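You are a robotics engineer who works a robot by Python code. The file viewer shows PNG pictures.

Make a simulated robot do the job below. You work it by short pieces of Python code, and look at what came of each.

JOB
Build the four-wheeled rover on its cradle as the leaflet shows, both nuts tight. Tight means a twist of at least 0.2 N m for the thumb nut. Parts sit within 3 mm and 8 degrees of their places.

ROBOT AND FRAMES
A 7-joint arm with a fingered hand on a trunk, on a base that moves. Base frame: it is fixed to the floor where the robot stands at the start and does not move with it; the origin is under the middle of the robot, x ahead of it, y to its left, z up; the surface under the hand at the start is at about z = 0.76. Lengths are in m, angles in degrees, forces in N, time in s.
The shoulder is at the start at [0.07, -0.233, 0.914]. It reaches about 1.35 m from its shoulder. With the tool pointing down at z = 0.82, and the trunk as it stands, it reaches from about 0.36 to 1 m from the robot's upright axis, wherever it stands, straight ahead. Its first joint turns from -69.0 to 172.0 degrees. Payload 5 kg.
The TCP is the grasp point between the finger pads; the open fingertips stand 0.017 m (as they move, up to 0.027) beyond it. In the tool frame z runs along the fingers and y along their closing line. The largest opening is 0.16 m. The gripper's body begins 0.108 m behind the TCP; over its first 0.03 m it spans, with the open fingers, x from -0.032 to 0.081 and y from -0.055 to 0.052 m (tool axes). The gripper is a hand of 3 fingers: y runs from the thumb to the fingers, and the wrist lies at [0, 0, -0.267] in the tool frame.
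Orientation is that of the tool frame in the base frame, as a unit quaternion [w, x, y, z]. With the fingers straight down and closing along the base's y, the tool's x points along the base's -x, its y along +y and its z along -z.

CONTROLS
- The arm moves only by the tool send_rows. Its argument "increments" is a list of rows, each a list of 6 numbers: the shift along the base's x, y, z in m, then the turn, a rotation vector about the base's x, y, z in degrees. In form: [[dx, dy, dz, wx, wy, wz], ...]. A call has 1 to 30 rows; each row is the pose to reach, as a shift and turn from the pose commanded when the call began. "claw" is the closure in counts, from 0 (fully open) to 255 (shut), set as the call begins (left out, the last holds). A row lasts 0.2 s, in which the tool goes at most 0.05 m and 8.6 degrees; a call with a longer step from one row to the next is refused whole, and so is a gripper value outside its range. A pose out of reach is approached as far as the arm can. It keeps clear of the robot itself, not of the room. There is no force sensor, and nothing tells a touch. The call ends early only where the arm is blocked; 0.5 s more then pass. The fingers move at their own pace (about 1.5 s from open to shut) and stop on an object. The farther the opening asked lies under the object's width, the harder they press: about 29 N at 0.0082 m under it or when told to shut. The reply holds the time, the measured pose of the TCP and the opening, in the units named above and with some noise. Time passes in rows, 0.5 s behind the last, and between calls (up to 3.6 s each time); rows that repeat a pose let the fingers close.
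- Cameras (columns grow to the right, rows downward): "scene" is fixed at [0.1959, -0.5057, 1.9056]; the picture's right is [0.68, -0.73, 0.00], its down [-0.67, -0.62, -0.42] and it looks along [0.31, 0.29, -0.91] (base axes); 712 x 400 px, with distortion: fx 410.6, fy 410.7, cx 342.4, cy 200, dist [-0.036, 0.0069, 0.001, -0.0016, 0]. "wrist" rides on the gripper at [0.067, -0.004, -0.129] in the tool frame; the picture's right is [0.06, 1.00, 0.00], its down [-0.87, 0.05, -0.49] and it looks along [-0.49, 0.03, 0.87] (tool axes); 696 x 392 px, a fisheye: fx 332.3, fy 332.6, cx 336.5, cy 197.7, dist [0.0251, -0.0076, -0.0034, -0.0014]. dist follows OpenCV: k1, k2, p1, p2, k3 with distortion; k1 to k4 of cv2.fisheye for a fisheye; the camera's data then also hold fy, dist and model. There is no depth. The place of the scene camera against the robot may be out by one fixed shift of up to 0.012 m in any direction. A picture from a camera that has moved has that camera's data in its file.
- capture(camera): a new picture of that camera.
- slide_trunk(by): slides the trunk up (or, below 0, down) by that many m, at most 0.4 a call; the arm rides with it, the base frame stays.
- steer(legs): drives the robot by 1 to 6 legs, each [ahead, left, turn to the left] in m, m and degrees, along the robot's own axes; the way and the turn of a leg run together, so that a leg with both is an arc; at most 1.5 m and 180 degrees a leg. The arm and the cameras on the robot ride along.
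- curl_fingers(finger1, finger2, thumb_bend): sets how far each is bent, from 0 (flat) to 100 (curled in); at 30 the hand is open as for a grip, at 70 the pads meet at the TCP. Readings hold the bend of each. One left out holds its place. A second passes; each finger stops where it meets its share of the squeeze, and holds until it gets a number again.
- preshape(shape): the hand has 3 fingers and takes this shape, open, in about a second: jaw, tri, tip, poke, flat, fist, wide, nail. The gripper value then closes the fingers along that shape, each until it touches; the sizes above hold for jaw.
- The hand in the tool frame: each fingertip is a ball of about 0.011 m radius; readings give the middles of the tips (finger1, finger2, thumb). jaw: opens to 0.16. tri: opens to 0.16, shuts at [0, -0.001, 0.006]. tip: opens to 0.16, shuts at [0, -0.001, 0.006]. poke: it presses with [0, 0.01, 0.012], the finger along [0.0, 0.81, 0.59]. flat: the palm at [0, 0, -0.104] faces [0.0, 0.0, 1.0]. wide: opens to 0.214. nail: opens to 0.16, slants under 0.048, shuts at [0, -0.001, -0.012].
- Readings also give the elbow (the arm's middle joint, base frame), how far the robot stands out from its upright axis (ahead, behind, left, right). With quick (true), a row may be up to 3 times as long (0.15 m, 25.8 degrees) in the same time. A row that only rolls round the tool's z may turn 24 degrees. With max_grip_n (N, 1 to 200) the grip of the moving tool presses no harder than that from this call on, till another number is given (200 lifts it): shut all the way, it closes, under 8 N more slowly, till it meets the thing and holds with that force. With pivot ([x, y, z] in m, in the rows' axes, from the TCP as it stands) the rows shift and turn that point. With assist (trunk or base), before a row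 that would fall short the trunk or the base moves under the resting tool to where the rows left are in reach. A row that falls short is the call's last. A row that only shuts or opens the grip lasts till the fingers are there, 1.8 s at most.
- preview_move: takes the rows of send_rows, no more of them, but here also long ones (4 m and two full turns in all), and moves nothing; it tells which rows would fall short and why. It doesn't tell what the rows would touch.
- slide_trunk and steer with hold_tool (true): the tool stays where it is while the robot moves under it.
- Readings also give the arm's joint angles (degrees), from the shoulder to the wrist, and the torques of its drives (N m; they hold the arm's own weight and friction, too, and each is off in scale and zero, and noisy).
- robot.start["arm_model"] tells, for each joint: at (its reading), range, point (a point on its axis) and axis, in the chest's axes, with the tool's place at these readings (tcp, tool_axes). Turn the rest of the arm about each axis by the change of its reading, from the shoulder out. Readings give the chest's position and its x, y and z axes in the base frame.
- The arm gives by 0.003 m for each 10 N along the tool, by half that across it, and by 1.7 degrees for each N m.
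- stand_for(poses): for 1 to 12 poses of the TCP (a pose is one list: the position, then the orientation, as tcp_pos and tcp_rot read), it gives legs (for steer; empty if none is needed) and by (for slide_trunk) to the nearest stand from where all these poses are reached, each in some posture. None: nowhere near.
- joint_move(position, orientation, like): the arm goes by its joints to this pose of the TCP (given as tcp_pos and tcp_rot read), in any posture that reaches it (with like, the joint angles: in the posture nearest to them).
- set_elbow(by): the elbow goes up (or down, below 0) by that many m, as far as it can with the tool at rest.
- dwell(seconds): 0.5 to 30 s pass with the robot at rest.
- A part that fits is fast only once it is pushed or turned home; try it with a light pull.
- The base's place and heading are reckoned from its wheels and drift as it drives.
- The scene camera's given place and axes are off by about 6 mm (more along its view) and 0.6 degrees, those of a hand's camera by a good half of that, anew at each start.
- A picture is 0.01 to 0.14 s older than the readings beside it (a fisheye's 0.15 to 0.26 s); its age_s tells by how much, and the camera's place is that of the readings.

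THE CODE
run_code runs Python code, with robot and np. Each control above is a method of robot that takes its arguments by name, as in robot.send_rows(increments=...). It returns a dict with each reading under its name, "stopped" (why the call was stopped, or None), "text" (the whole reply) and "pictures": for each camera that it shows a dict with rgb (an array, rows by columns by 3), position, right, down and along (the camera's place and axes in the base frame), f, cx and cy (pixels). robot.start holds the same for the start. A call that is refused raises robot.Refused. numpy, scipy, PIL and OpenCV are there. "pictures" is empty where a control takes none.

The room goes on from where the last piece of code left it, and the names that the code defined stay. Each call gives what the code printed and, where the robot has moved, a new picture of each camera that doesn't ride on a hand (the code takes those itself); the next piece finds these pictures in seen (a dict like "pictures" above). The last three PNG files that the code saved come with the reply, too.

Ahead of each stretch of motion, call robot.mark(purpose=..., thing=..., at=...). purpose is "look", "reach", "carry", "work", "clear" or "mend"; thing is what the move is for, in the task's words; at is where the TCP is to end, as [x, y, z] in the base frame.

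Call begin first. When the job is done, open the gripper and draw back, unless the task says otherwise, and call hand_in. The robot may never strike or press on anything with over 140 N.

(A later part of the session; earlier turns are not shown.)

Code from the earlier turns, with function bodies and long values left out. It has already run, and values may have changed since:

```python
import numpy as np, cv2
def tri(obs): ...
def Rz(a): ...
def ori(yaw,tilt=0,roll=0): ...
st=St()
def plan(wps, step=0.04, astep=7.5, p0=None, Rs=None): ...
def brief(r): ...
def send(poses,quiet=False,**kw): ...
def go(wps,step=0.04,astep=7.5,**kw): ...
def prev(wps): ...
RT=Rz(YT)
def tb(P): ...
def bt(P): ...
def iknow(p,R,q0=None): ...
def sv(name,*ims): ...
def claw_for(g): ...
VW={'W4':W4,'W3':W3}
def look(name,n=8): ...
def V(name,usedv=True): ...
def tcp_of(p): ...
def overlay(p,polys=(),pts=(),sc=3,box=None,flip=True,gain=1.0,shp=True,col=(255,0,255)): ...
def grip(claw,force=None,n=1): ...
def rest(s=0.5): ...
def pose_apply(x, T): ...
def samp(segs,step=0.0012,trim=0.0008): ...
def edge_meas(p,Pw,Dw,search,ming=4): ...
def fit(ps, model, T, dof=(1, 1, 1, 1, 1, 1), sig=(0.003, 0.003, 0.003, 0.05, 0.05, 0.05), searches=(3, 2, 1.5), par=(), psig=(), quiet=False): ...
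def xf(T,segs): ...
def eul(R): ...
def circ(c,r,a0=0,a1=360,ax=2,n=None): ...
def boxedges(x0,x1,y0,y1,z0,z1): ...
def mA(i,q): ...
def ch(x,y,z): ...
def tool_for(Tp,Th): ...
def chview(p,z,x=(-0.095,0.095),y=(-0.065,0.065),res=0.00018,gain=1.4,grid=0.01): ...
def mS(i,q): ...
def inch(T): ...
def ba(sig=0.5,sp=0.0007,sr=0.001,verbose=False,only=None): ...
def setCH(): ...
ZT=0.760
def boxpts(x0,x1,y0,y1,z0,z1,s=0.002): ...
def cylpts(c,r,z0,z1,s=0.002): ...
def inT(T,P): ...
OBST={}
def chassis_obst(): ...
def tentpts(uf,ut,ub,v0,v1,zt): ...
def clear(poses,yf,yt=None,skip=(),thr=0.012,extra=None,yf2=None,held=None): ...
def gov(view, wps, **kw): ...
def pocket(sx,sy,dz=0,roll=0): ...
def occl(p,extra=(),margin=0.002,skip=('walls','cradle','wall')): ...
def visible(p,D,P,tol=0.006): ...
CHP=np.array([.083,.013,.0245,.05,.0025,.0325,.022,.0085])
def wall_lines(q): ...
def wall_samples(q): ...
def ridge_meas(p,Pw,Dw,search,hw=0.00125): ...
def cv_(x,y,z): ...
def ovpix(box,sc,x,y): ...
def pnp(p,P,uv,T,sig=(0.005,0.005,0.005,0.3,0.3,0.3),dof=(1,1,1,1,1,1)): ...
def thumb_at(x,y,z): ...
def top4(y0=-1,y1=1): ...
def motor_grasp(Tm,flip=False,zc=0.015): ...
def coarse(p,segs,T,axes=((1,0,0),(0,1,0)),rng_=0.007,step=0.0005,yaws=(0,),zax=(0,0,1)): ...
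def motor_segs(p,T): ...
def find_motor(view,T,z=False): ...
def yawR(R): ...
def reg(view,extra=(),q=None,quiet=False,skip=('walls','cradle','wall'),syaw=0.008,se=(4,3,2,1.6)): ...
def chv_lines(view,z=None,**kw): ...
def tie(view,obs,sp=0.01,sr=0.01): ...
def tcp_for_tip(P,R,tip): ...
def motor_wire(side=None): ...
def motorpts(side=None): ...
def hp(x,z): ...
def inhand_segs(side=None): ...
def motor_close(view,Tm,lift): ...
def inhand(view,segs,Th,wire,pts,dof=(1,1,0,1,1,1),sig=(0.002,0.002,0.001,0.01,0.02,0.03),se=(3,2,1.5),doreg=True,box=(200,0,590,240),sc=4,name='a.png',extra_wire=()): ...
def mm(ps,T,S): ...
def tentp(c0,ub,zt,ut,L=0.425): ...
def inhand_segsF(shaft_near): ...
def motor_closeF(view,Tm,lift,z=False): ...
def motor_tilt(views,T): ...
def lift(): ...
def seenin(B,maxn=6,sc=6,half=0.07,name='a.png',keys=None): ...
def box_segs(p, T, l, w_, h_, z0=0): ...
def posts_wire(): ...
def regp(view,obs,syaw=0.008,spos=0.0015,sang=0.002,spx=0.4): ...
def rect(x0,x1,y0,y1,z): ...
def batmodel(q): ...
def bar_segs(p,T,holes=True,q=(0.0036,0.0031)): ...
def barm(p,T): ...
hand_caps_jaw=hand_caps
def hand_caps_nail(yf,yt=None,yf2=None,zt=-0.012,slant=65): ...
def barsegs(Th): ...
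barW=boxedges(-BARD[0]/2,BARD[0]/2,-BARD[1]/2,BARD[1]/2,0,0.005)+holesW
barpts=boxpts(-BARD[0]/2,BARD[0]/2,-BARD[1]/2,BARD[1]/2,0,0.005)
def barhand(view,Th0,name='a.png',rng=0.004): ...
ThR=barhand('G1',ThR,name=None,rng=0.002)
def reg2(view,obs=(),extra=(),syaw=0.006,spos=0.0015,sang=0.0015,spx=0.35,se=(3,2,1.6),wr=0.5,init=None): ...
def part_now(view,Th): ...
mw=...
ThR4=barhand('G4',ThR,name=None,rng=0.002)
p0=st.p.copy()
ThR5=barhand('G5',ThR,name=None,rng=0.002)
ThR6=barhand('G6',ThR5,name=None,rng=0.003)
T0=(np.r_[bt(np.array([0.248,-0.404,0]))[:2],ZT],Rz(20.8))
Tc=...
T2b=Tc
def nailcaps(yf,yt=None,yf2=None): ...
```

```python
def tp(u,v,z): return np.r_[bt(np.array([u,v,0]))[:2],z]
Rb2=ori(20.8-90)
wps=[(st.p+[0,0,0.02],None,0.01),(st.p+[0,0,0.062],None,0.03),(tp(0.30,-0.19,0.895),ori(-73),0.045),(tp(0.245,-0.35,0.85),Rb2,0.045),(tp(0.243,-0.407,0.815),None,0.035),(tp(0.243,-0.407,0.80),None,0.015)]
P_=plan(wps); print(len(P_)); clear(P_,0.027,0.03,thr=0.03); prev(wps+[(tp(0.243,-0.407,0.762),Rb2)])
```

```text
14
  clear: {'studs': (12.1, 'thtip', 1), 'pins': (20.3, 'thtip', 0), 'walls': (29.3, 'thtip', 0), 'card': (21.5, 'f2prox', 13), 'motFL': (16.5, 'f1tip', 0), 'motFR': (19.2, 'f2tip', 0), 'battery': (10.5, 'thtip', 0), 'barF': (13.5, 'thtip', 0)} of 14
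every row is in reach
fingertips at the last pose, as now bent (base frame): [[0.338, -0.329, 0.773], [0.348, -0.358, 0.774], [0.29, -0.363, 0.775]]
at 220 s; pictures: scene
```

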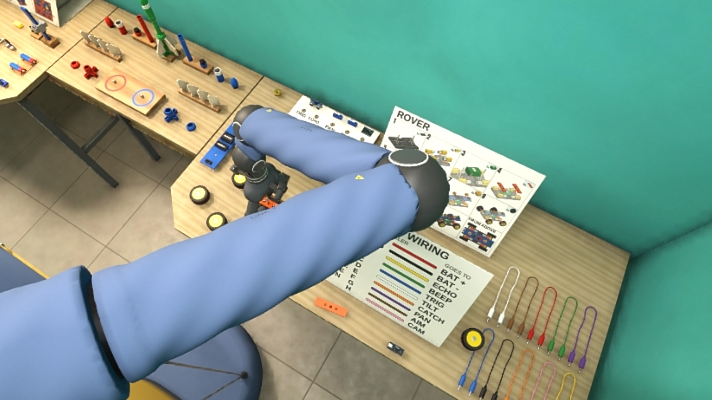

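```python
q=None
for p_,R_ in P_[::3]+[(tp(0.243,-0.407,0.762),Rb2)]:
    q,ok,cl=iknow(p_,R_,q); print(q,ok,cl)
    assert cl>0.02
robot.mark(purpose="reach",thing="orange bar (near)",at=list(tp(0.243,-0.407,0.762)))
go(wps); rest(); look('H1'); p=V('H1')
T0=(tp(0.248,-0.408,ZT),Rz(20.8))
Tc=coarse(p,bar_segs(p,T0),T0,rng_=0.01,yaws=(-3,-2,-1,0,1,2,3)); TH1=fit(p,bar_segs(p,Tc,holes=False),Tc,dof=(1,1,0,0,0,1))
t,Rv=tcp_of(p); print(tb(TH1[0]),eul(TH1[1]),np.round(Rv.T@(TH1[0]-t)*1000,1))
cardW=[[tp(0.302,-0.286,0.76),tp(0.302,-0.71,0.76)],[tp(0.302,-0.286,0.76),tp(0.46,-0.286,1.029)]]
sv('a.png',overlay(p,xf(TH1,barW)+cardW,sc=2.3),)
```

```text
[  70.   32. -107.  105.  -67.  -24.  161.] True 0.145
[  76.   32. -110.  110.  -68.  -21.  166.] True 0.158
[  75.   44. -112.  123.  -67.  -27.  161.] True 0.15
[  63.   60. -105.  123.  -63.  -31.  141.] True 0.146
[ 51.  69. -96. 118. -56. -31. 122.] True 0.138
[ 42.  67. -90. 112. -52. -32. 117.] True 0.111
t 223.2 tcp [0.3191, -0.353, 0.797] err mm [ 1.1 -1.5 -3. ] deg [ 0.  -0.2 -0.6] gap 0.0324 stopped None
 view 0 n 290 / 297 med|e| 0.14 per edge [-0.1, -0.1, 0.8, -0.0, 0.1, -0.1, 0.3, 0.1, -0.7]
 sd [0.03 0.05 0.71] par []
[ 0.24918553 -0.40408068  0.76      ] [ 0.    0.   20.95] [ 2.8  6.  37. ]
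at 224 s; pictures: scene, a.png
```

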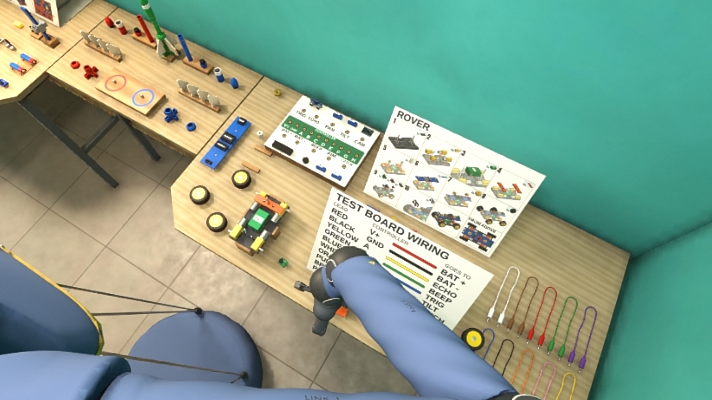

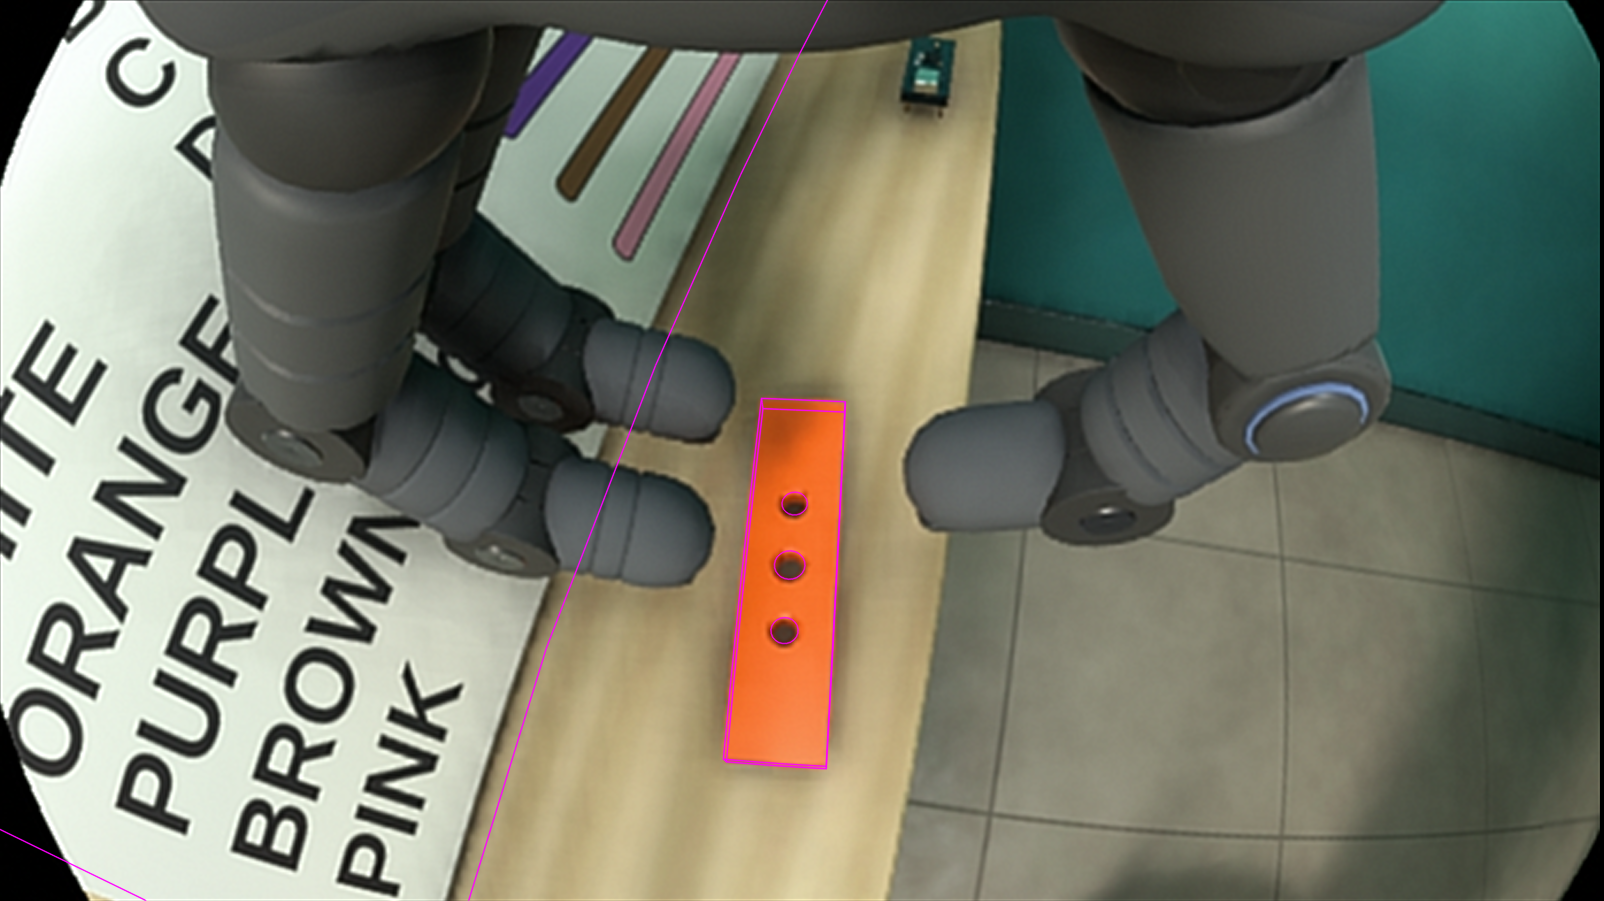

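```python
Rb2=ori(eul(TH1[1])[2]-90); c=TH1[0]-Rb2@np.array([0,0.001,0])
e=t-VW['H1']['cmd_p']; print(e)
gov('H1',[(np.r_[c[:2],0.778],Rb2,0.01),(np.r_[c[:2],0.768+e[2]],None,0.007),(np.r_[c[:2],0.7618+e[2]],None,0.0022)])
print(st.last['fingertips'])
rest(); look('H2'); p=V('H2'); brief(st.last)
TH2=fit(p,bar_segs(p,TH1,q=(.0034,.0029)),TH1,dof=(1,1,1,0,0,1),searches=(4,3,2)); t,Rv=tcp_of(p); print(TH2[0],np.round(Rv.T@(TH2[0]-t)*1000,1),eul(Rv.T@TH2[1]))
sv('a.png',overlay(p,xf(TH2,barW),sc=3,box=(190,50,600,290),gain=1.3))
```

```text
[ 0.00082993 -0.00072746 -0.00302454]
t 225.6 tcp [0.3204, -0.3498, 0.762] err mm [-1.4 -2.7  0.2] deg [ 0.3 -0.  -0.2] gap 0.0324 stopped None
[[0.0151, 0.0275, -0.011], [-0.0153, 0.0263, -0.0116], [0.0, -0.0299, -0.0128]]
t 226.1 tcp [0.3206, -0.3496, 0.7622] err mm [-1.2 -2.5  0.4] deg [ 0.3 -0.  -0.2] gap 0.0324 stopped None
 view 0 n 254 / 276 med|e| 0.19 per edge [-0.3, -1.9, -0.1, -0.0, -0.0, 1.0, None, 0.1, -0.4, -0.3]
 sd [0.03 0.05 0.13 0.73] par []
[ 0.32311877 -0.34650222  0.76222345] [ 0.4  1.7 -0.2] [ 1.7989e+02 -1.0000e-02  9.0080e+01]
at 226 s; pictures: scene, a.png
```

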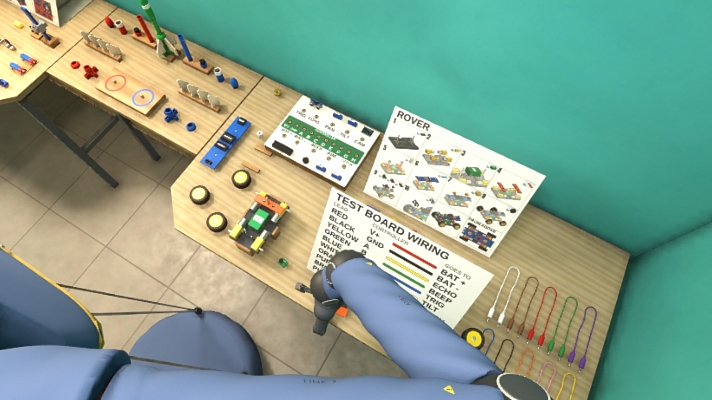

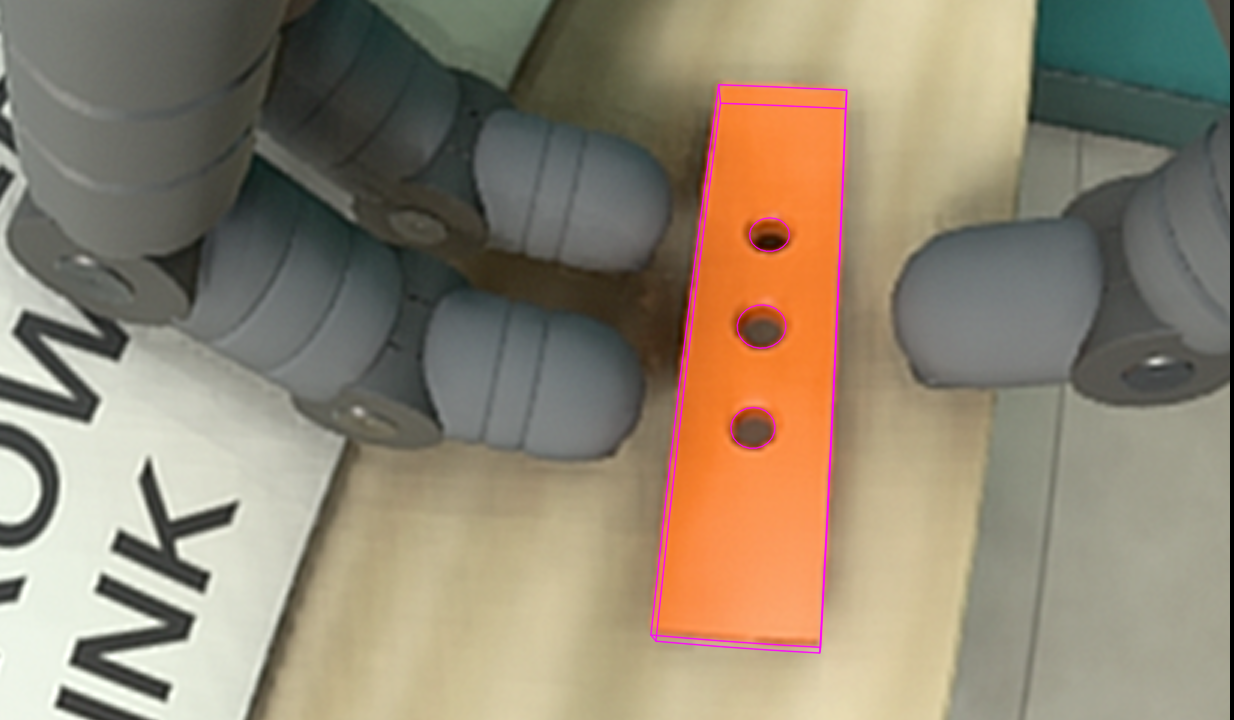

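```python
send([(st.p-[0,0,0.0003],st.R.copy())]*5,claw=255,max_grip_n=5); print(st.last['fingertips'])
robot.mark(purpose="carry",thing="orange bar onto the near stud",at=list(ch(-0.051,0,0.026)))
go([(st.p+[0,0,0.024],None,0.008)]); print(st.last['fingertips'])
look('H3')
ThS=barhand('H3',(np.array([0,-0.002,0.001]),Rv.T@TH2[1]))
```

```text
t 228.3 tcp [0.3221, -0.3474, 0.7634] err mm [ 0.3 -0.3  1.9] deg [ 0.2 -0.1 -0.1] gap 0.0123 stopped None
[[0.0155, 0.0159, -0.0111], [-0.0146, 0.0165, -0.012], [-0.0001, -0.0211, -0.0134]]
t 229.3 tcp [0.3229, -0.348, 0.786] err mm [ 1.1 -0.9  0.5] deg [ 0.3 -0.  -0.2] gap 0.0124 stopped None
[[0.0155, 0.0159, -0.0111], [-0.0146, 0.0165, -0.012], [0.0001, -0.0208, -0.0114]]
 view 0 n 149 / 190 med|e| 0.17 per edge [0.0, -0.0, -0.0, 0.1]
 sd [0.08 0.04 0.2  8.31 3.66 0.8 ] par []
 in hand [-0.5 -2.5  0.9] [ 0.02  0.29 -0.29]
at 229 s; pictures: scene, a.png
```

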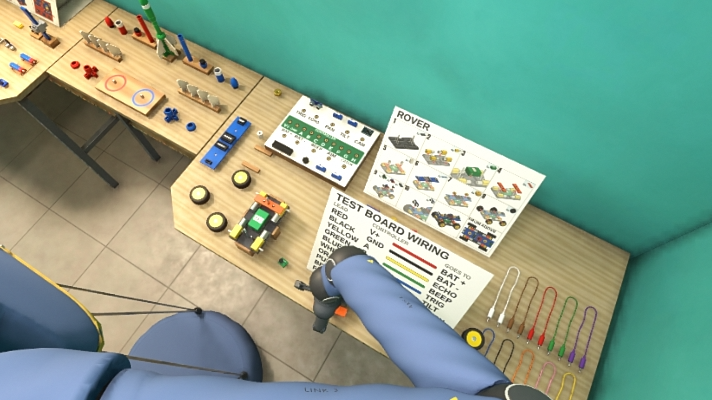

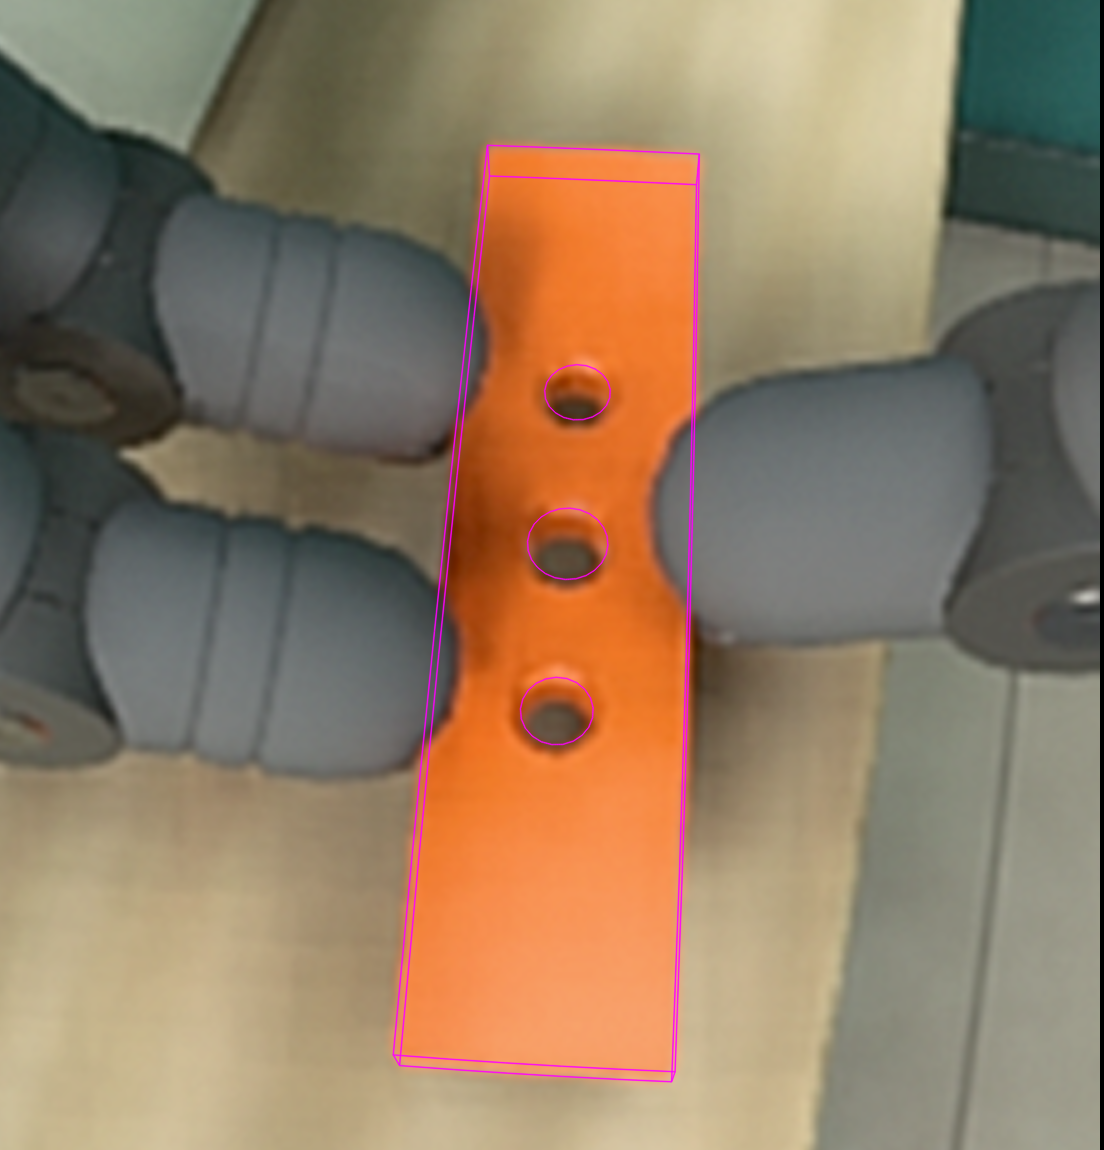

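```python
Tp=(ch(-0.054,0,0.072),st.CH[1].copy()); pH,RH=tool_for(Tp,ThS); pH=pH+cv_(0.5,0.6,0); print(pH,yawR(RH))
wps=[(tp(0.252,-0.385,0.83),None,0.025),(tp(0.275,-0.24,0.885),ori(-74),0.042),(pH+cv_(0,-25,9),RH,0.04),(pH+cv_(0,0,5),None,0.013),(pH,None,0.0025)]
P_=plan(wps,0.04,7); print(len(P_)); clear(P_,0.016,0.021,held=inT(ThS,barpts),thr=0.03); prev(wps)
go(wps,astep=7); rest(); look('H4')
ThS=barhand('H4',ThS,name=None,rng=0.002); Tw=part_now('H4',ThS)
def holeview(view,Tw,sx,name='a.png'):
    studW=[circ((sx*.054,0,.0685),.0021),circ((sx*.054,0,.0665),.0032)]
    sv(name,overlay(V(view),xf(st.CH,studW)+xf(Tw,[circ((0,0,0),.0035),circ((0,0,.005),.0035)]),sc=20,box=(318,155,353,195),gain=1.5),overlay(V(view),[],sc=20,box=(318,155,353,195),gain=1.5))
holeview('H4',Tw,-1)
sv('b.png',overlay(V('H4'),xf(st.CH,posts_wire()+wall_lines(CHP))+mw+xf(Tw,barW),sc=5,box=(270,25,580,210),gain=1.6))
```

```text
[ 0.303493   -0.04616483  0.87353629] -77.63408129334047
13
  clear: {'studs': (3.4, 'held', 12), 'card': (22.5, 'f2prox', 0)} of 13
every row is in reach
fingertips at the last pose, as now bent (base frame): [[0.316, -0.029, 0.884], [0.323, -0.059, 0.885], [0.283, -0.052, 0.885]]
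t 233.1 tcp [0.3033, -0.0461, 0.8734] err mm [-0.2  0.1 -0.1] deg [-0.1 -0.3 -0.3] gap 0.0119 stopped None
 view 0 n 149 / 190 med|e| 0.22 per edge [0.0, -0.0, -0.0, 0.1]
 sd [0.08 0.05 0.21 8.67 3.71 0.86] par []
 in hand [-0.4 -2.   1.2] [0.6  0.79 0.01]
 part in chassis (array([-53.3,   0.9,  71.4]), array([ 0.88,  0.29, -0.24]))
at 234 s; pictures: scene, a.png, b.png
```

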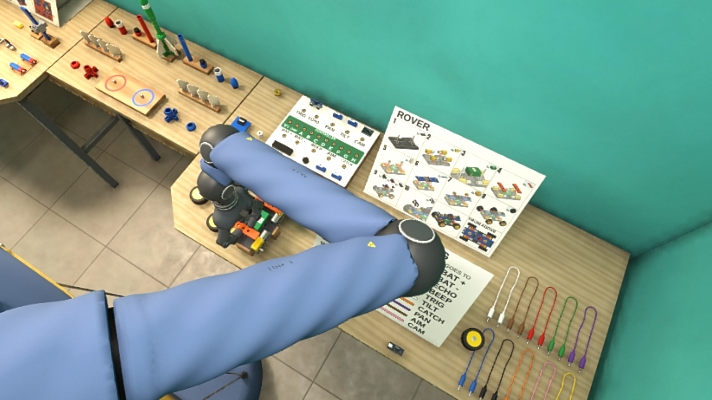

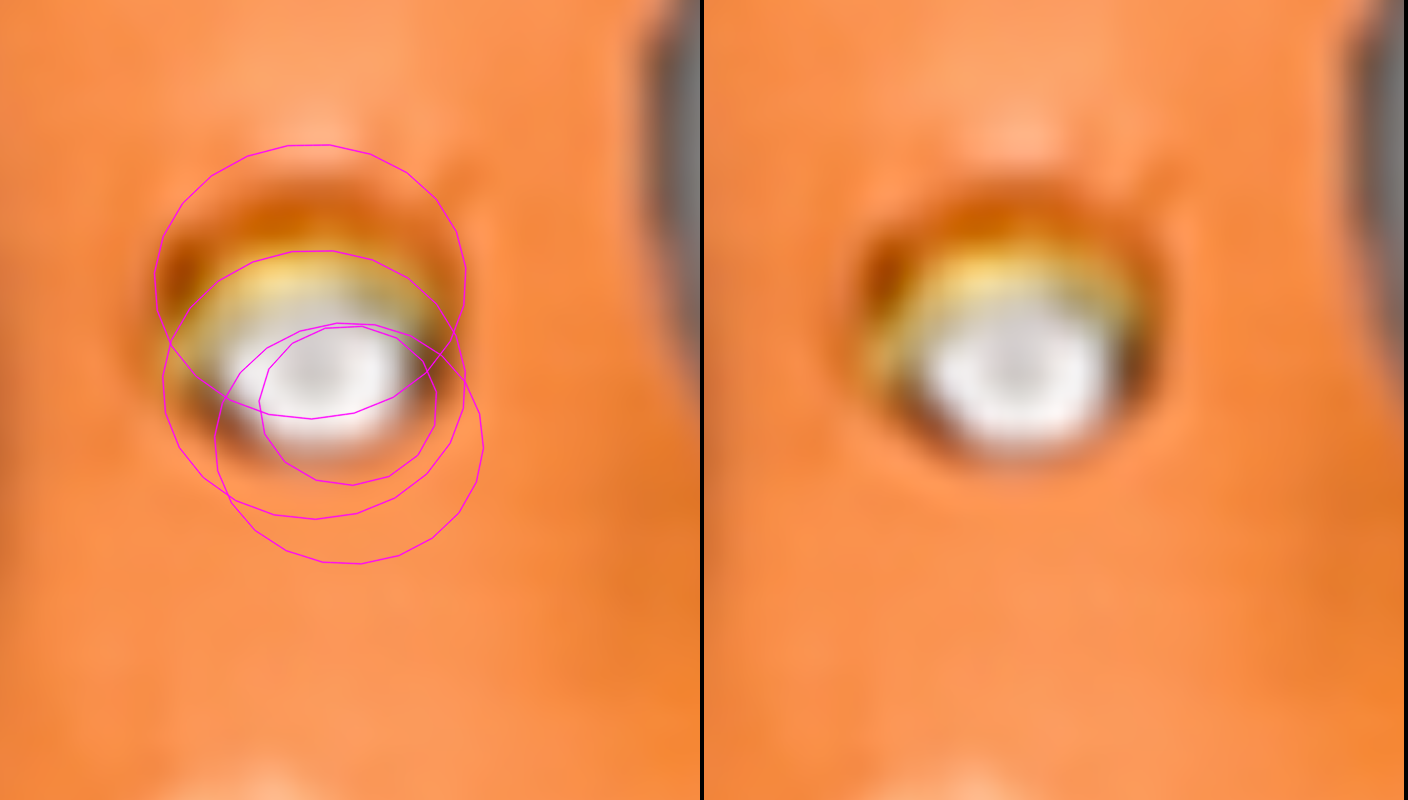

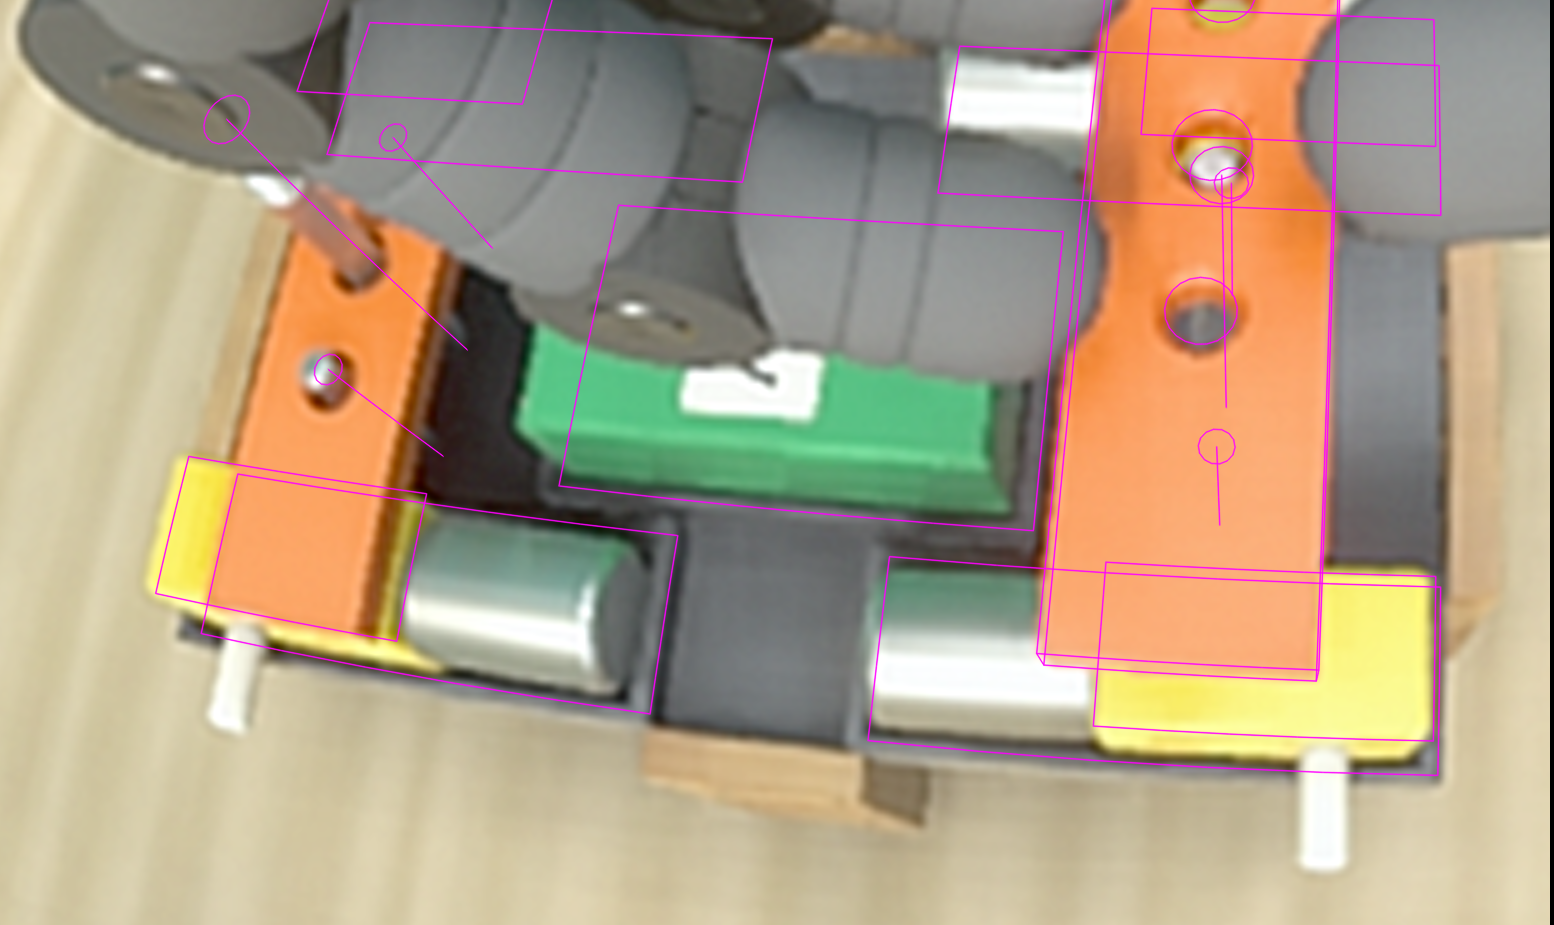

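```python
bb=(270,25,580,210)
reg2('H4',[('studN',ovpix((318,155,353,195),20,316,376)),('pinFL',ovpix(bb,5,320,371))],[inT(Tw,barpts)]); Tw=part_now('H4',ThS)
bb2=(318,155,353,195)
reg2('G2',[('studF',ovpix(bb2,20,402,352)),('studN',ovpix((110,25,420,210),5,1463,212)),('pinNL',ovpix((110,25,420,210),5,1340,470)),('pinNR',ovpix((110,25,420,210),5,1300,226))],[inT(part_now('G2',ThR),barpts)]); part_now('G2',ThR)
sv('b.png',overlay(V('H4'),xf(st.CH,posts_wire()+wall_lines(CHP))+mw+xf(Tw,barW),sc=5,box=bb,gain=1.6))
```

```text
reg2 H4 n 16 / 64 med 0.65 pts [0.0, -0.2, 0.2, 0.1] dv [-0.7 -0.1 -0.9] [-0.02 -0.01 -0.03 -0.37]
 part in chassis (array([-54. ,   1.1,  70.6]), array([ 0.85,  0.28, -0.64]))
 part in chassis (array([54.2,  1.9, 69.7]), array([-0.46,  0.19,  0.07]))
 reg2 G2 n 25 / 81 med 0.19 pts [0.1, -0.2, 0.1, -1.2, 0.1, 0.8, -0.6, 0.9] dv [-1.2 -0.4  0. ] [-0.11  0.02  0.02  0.37]
 part in chassis (array([54.7,  2.1, 71.6]), array([-0.52,  0.21,  0.61]))
at 234 s; pictures: b.png
```

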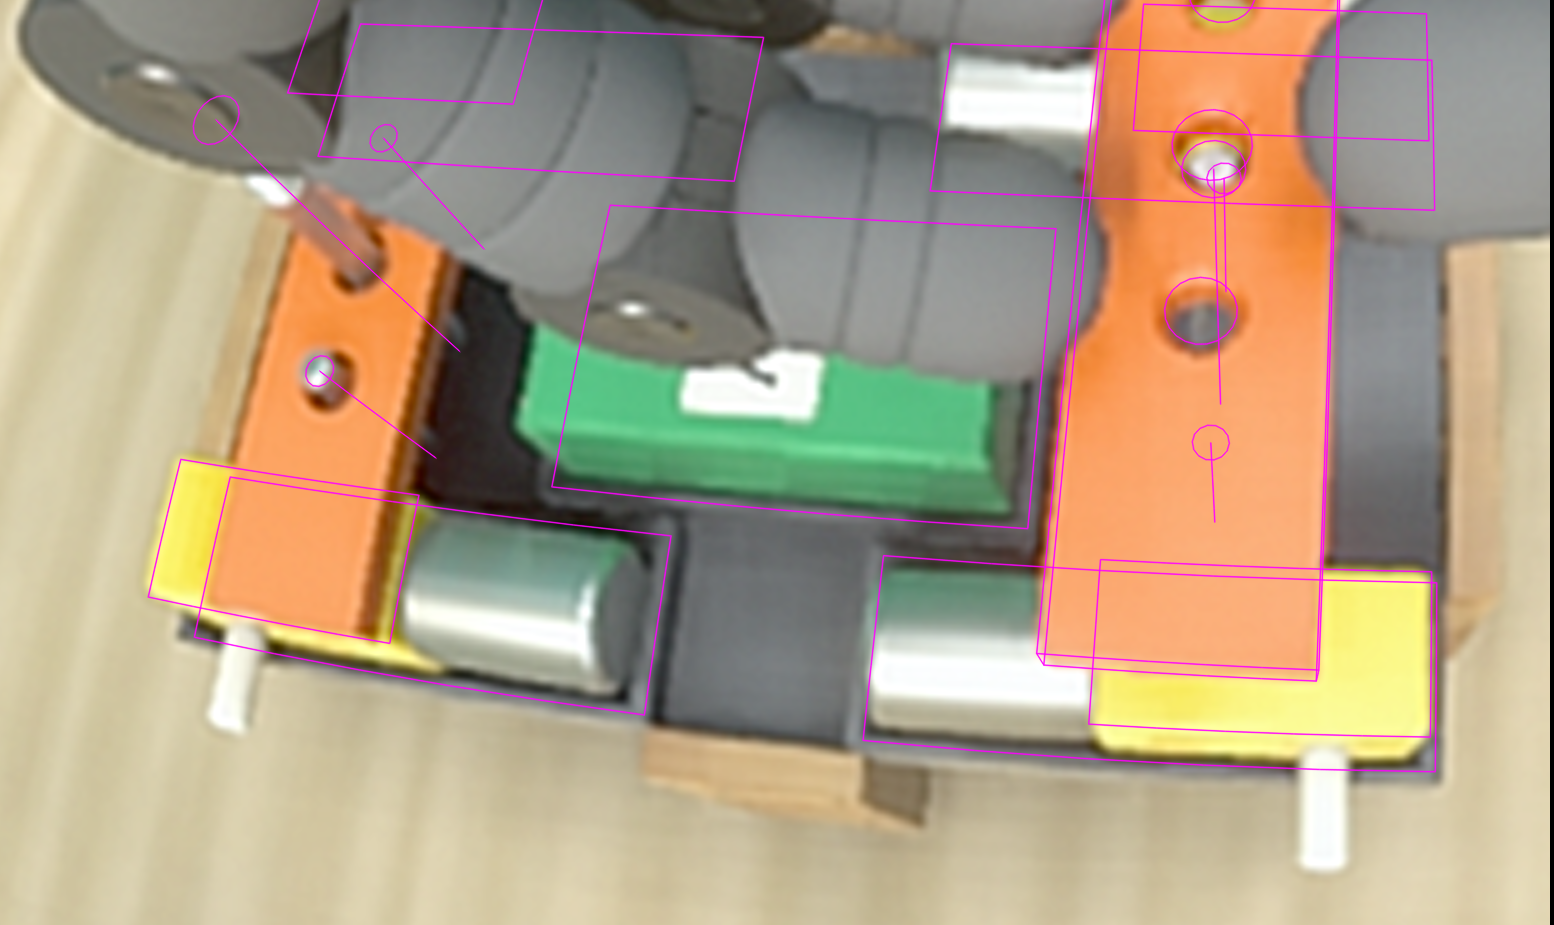

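```python
p0=st.p.copy(); Rn=Rz(0.3)@st.R
go([(p0+cv_(0,-0.9,-0.5),Rn,0.003),(p0+cv_(0,-0.9,-5),None,0.0017),(p0+cv_(0,-0.9,-11),None,0.003)]); rest(); look('H5')
ThS5=barhand('H5',ThS,name=None,rng=0.002); print(st.last['fingertips'])
sv('a.png',overlay(V('H5'),[],sc=6,box=(270,110,420,240),gain=1.4))
```

```text
t 235.2 tcp [0.3034, -0.0473, 0.8621] err mm [-0.3 -0.3 -0.4] deg [-0.  -0.2 -0.2] gap 0.0119 stopped None
 view 0 n 149 / 190 med|e| 0.21 per edge [-0.0, -0.1, -0.0, -0.0]
 sd [0.08 0.04 0.21 8.5  3.69 0.88] par []
 in hand [-0.4 -2.   1.1] [ 0.53  0.24 -0.06]
[[0.0155, 0.0159, -0.0111], [-0.0153, 0.0158, -0.011], [-0.0004, -0.0216, -0.0124]]
at 236 s; pictures: scene, a.png
```

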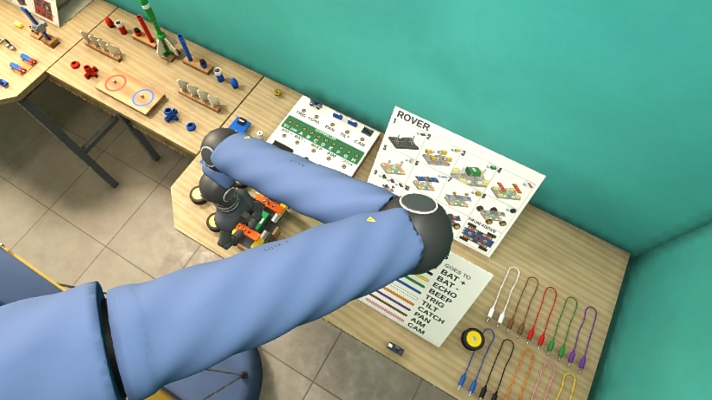

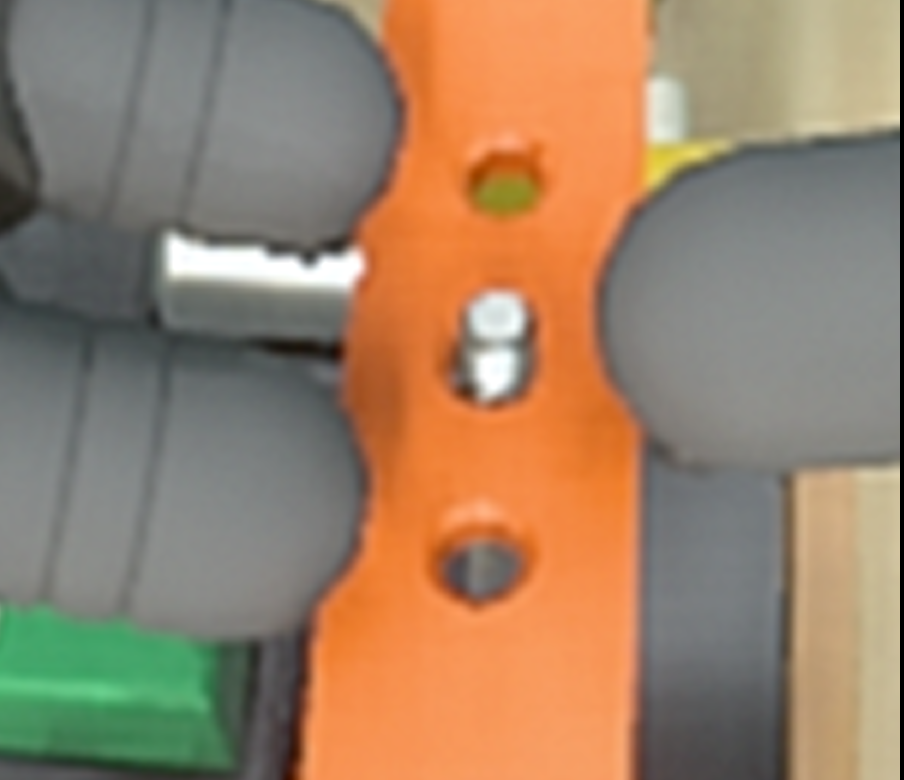

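```python
p0=st.p.copy()
go([(p0+cv_(0,0,-21),None,0.007),(p0+cv_(0,0,-33.5),None,0.0025)]); rest(); look('H6')
ThS6=barhand('H6',ThS,name=None,rng=0.002); print(st.last['fingertips']); part_now('H6',ThS6)
sv('a.png',overlay(V('H6'),[],sc=4,box=(220,60,520,270),gain=1.4))
```

```text
t 237.6 tcp [0.3051, -0.0481, 0.83] err mm [ 1.4 -1.1  1. ] deg [ 0.  -0.1 -0.2] gap 0.012 stopped None
 view 0 n 149 / 190 med|e| 0.16 per edge [0.0, -0.0, 0.0, 0.1]
 sd [0.08 0.04 0.22 8.34 3.89 0.87] par []
 in hand [-0.4 -2.3  0.7] [ 0.16 -0.58  0.03]
[[0.0155, 0.0159, -0.0111], [-0.0153, 0.0158, -0.011], [-0.0004, -0.0216, -0.0124]]
 part in chassis (array([-52.2,   0.2,  26.8]), array([0.31, 0.52, 0.2 ]))
at 238 s; pictures: scene, a.png
```

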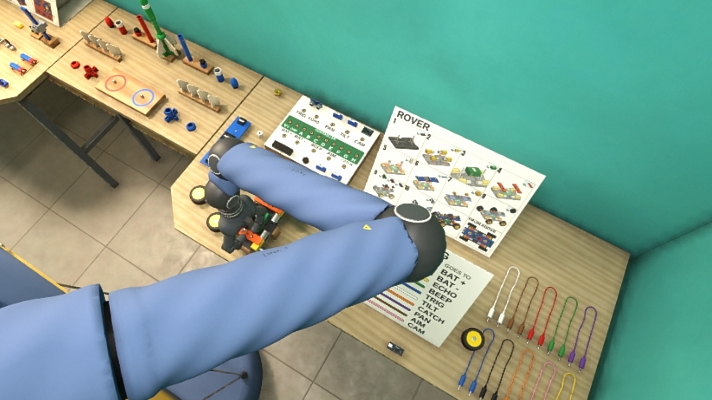

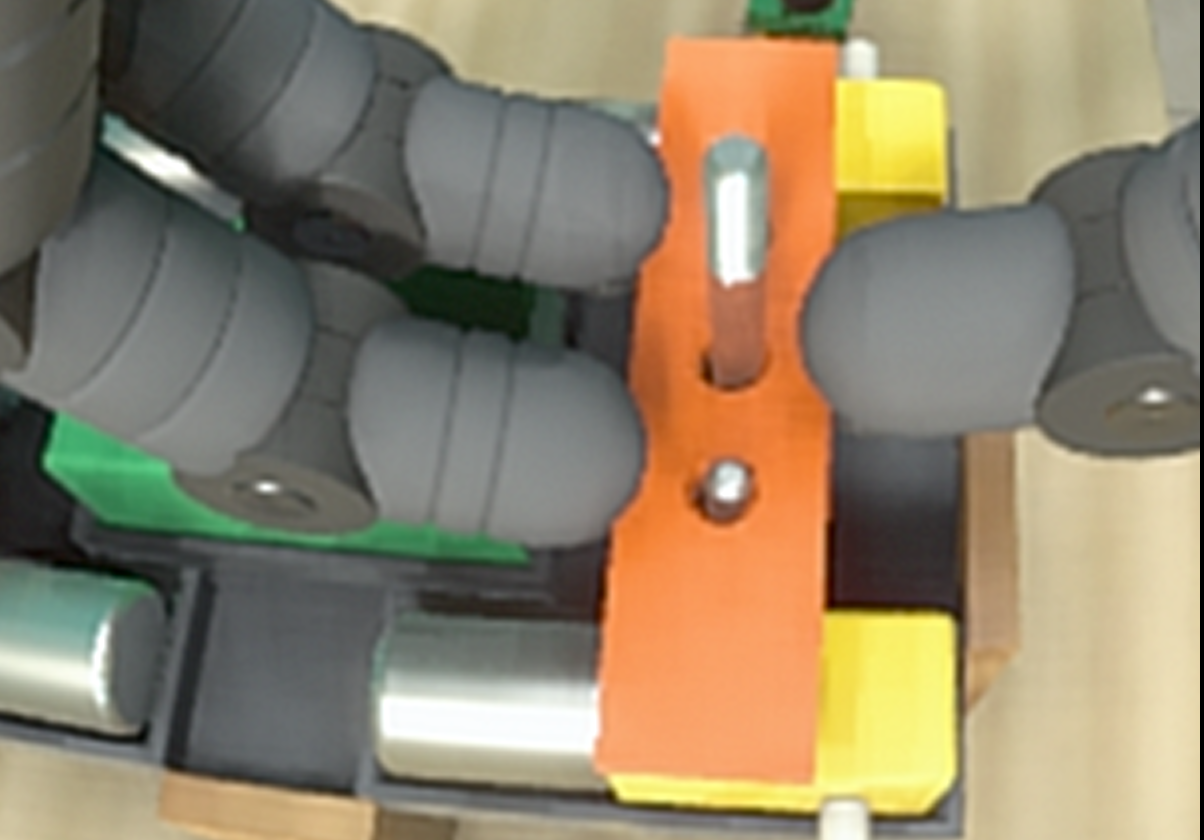

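```python
robot.mark(purpose="clear",thing="orange bar (near)",at=list(st.p+[0,0,0.07]))
grip(claw_for(0.024),force=20)
look('H7')
OBST['barN']=inT((ch(-0.054,0,0.025),st.CH[1]),barpts)
c=np.array([0.572,0.218,0.773]); seenin(c,4,half=0.035,keys=['E1','E2','E3','E4','F5','F6','B5','B6'])
X,res=tri([(V('E1'),ovpix((0,0,696,392),2.3,1228,716)),(V('F5'),ovpix((0,0,696,392),2.3,93,378)),(V('F6'),ovpix((0,0,696,392),2.3,118,559))]); print(X,tb(X),res)
```

```text
t 239.3 tcp [0.3054, -0.048, 0.8301] err mm [ 1.7 -1.   1.1] deg [ 0.  -0.1 -0.2] gap 0.0234 stopped None
   tips [[0.0152, 0.0236, -0.0121], [-0.0149, 0.022, -0.0111], [-0.0002, -0.0241, -0.0131]] bend [69.0, 69.0, 54.0]
[('E2', np.float64(0.18), [136.0, 94.0]), ('E3', np.float64(0.18), [131.0, 91.0]), ('E4', np.float64(0.21), [159.0, 77.0]), ('E1', np.float64(0.23), [180.0, 76.0]), ('F5', np.float64(0.3), [653.0, 221.0]), ('F6', np.float64(0.31), [643.0, 146.0]), ('B5', np.float64(0.37), [109.0, 292.0]), ('B6', np.float64(0.38), [122.0, 274.0])]
[0.56920627 0.2091089  0.78207748] [0.59914609 0.09352148 0.78207748] [array([-0. ,  0.8]), array([ 0. , -1.1]), array([0.3, 0.4])]
at 239 s; pictures: scene, a.png
```

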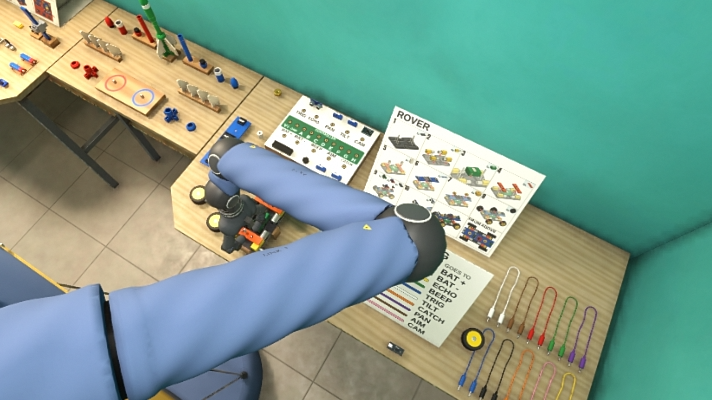

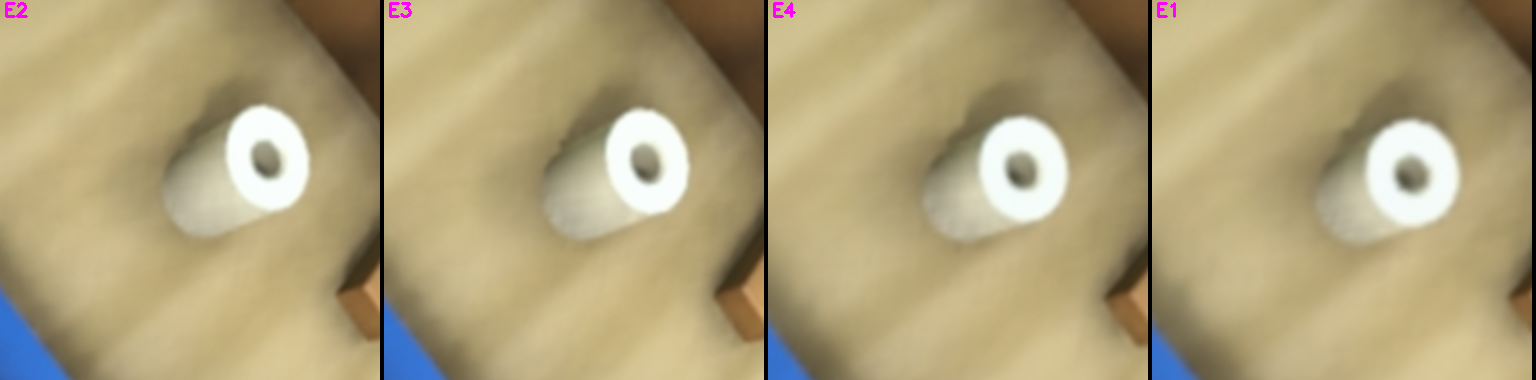

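```python
B0=(0,0,696,392)
def tri2(*obs): 
    X,res=tri([(V(k),ovpix(B0,2.3,x,y)) for k,x,y in obs]); print(np.round(tb(X),4),[r.tolist() for r in res]); return X
tbC=tri2(('E1',1408,690),('F6',186,586),('F5',137,405))
tri2(('E1',1290,794),('F6',165,660),('F5',110,490))
tri2(('F6',312,590),('F5',263,431)); tri2(('F6',360,817),('F5',252,684)); tri2(('F6',200,870),('F5',93,718))
tri2(('E1',1048,781),('F6',52,567),('F5',37,385))
def cyl_segs(p,T,r,h,rh=None):
    c=T[1].T@(p['position']-T[0]); a=np.degrees(np.arctan2(c[1],c[0])); d=np.hypot(c[0],c[1]); b=np.degrees(np.arccos(min(1,r/d)))
    S_=[circ((0,0,h),r,n=40),circ((0,0,0),r,a-b+8,a+b-8,n=20)]
    for s in(-1,1):
        x,y=r*np.cos(np.radians(a+s*b)),r*np.sin(np.radians(a+s*b)); S_.append([(x,y,0),(x,y,h)])
    if rh: S_.append(circ((0,0,h),rh,n=18))
    return S_
T0=(np.r_[X[:2],ZT],np.eye(3))
for k in('E1','E2','F5'):
    p=V(k); Tc=coarse(p,cyl_segs(p,T0,.009,.023),T0,rng_=0.004)
    T_,q=fit(p,lambda i,q:cyl_segs(p,Tc,q[0],q[1],q[2]),Tc,dof=(1,1,0,0,0,0),par=(.009,.023,.0035),psig=(.001,.003,.001)); print(k,tb(T_[0]))
print(tb(OBST['testboard'].T.T).min(0) if False else '', np.array([tb(x) for x in OBST['testboard'][::50]]).min(0),np.array([tb(x) for x in OBST['testboard'][::50]]).max(0))
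```

```text
[0.5651 0.0475 0.7951] [[0.0, 1.2], [0.6, -0.3], [-0.1, -1.0]]
[0.5638 0.0856 0.7676] [[-0.2, 0.6], [1.4, -0.1], [-1.2, -0.7]]
[0.5555 0.0101 0.7806] [[0.0, -0.1], [-0.1, 0.1]]
[0.4913 0.012  0.776 ] [[-0.0, 0.1], [0.0, -0.1]]
[0.4922 0.079  0.7706] [[0.0, -0.7], [-0.2, 0.8]]
[0.6186 0.1442 0.7755] [[-0.0, 0.4], [0.2, 0.4], [0.1, -0.7]]
 view 0 n 94 / 110 med|e| 0.13 per edge [-0.1, -0.0, -0.3, 0.2, -0.1]
 sd [0.06 0.16 0.05 0.31 0.11] par [ 9.08 21.64  3.36]
E1 [0.5982803  0.09335099 0.76      ]
 view 0 n 101 / 110 med|e| 0.13 per edge [-0.1, 0.0, -0.0, 0.1, -0.1]
 sd [0.04 0.12 0.04 0.17 0.11] par [ 9.06 21.86  3.56]
E2 [0.59900569 0.09082354 0.76      ]
 view 0 n 81 / 110 med|e| 0.18 per edge [-0.1, 0.1, -0.2, 0.1, 0.0]
 sd [0.15 0.27 0.09 0.18 0.17] par [ 9.08 21.86  2.97]
F5 [0.59979765 0.09406707 0.76      ]
 [ 0.575 -0.25   0.76 ] [0.8   0.06  0.809]
at 239 s; pictures: none, as the robot has not moved
```

```python
def tbox(u0,u1,v0,v1,z0,z1,s=0.002,yaw=1.2):
    c=np.array([(u0+u1)/2,(v0+v1)/2,0]); P=boxpts(u0,u1,v0,v1,z0,z1,s); return ((P-c)@Rz(yaw).T+c)@RT.T
OBST['strip1']=tbox(0.551,0.564,0.012,0.084,ZT,0.773); OBST['strip2']=tbox(0.480,0.493,0.011,0.083,ZT,0.773)
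OBST['testboard']=np.r_[tbox(0.570,0.80,-0.25,0.051,ZT,0.796,0.004),tbox(0.587,0.78,-0.235,0.035,0.796,0.815,0.005)]
OBST['board']=np.r_[tbox(0.415,0.619,0.142,0.198,0.77,0.776,0.003),tbox(0.425,0.617,0.15,0.19,0.776,0.786,0.003)]
SP1=tp(0.599,0.0925,ZT); SPD=(0.009,0.022,0.0035)
hand_caps=hand_caps_jaw
for yw in(-70,-78,-84,-90,-96,96,102):
    R_=ori(yw); p_=SP1+[0,0,0.0215]-R_@[0,0.003,0]; print(yw,iknow(p_,R_),end=''); clear([(p_,R_)],0.0226,0.023,thr=0.02,skip=('table',))
```

```text
-70 (array([  67.,    6., -101.,   60.,  -67.,  -13.,  136.]), np.True_, np.float64(0.144))  clear: {'strip1': (0.0, 'thtip', 0)} of 1
-78 (array([ 66.,   6., -99.,  59., -68., -15., 143.]), np.True_, np.float64(0.142))  clear: {'testboard': (15.5, 'f2mid', 0), 'strip1': (1.6, 'thtip', 0)} of 1
-84 (array([ 65.,   6., -96.,  59., -69., -17., 148.]), np.True_, np.float64(0.14))  clear: {'testboard': (11.6, 'f2mid', 0), 'strip1': (3.5, 'thtip', 0)} of 1
-90 (array([ 63.,   6., -93.,  58., -70., -19., 153.]), np.True_, np.float64(0.138))  clear: {'testboard': (8.0, 'f2mid', 0), 'strip1': (5.8, 'thtip', 0)} of 1
-96 (array([ 62.,   6., -90.,  58., -72., -22., 157.]), np.True_, np.float64(0.135))  clear: {'testboard': (4.6, 'f2mid', 0), 'strip1': (8.3, 'thtip', 0)} of 1
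96 (array([  71.,    4., -111.,   60.,  -62.,   -6.,  -25.]), np.True_, np.float64(0.148))  clear: {'strip1': (2.1, 'f1tip', 0)} of 1
102 (array([  71.,    4., -111.,   60.,  -62.,   -6.,  -31.]), np.True_, np.float64(0.148))  clear: {'testboard': (16.4, 'f1mid', 0), 'strip1': (3.2, 'f1tip', 0)} of 1
at 239 s; pictures: none, as the robot has not moved
```

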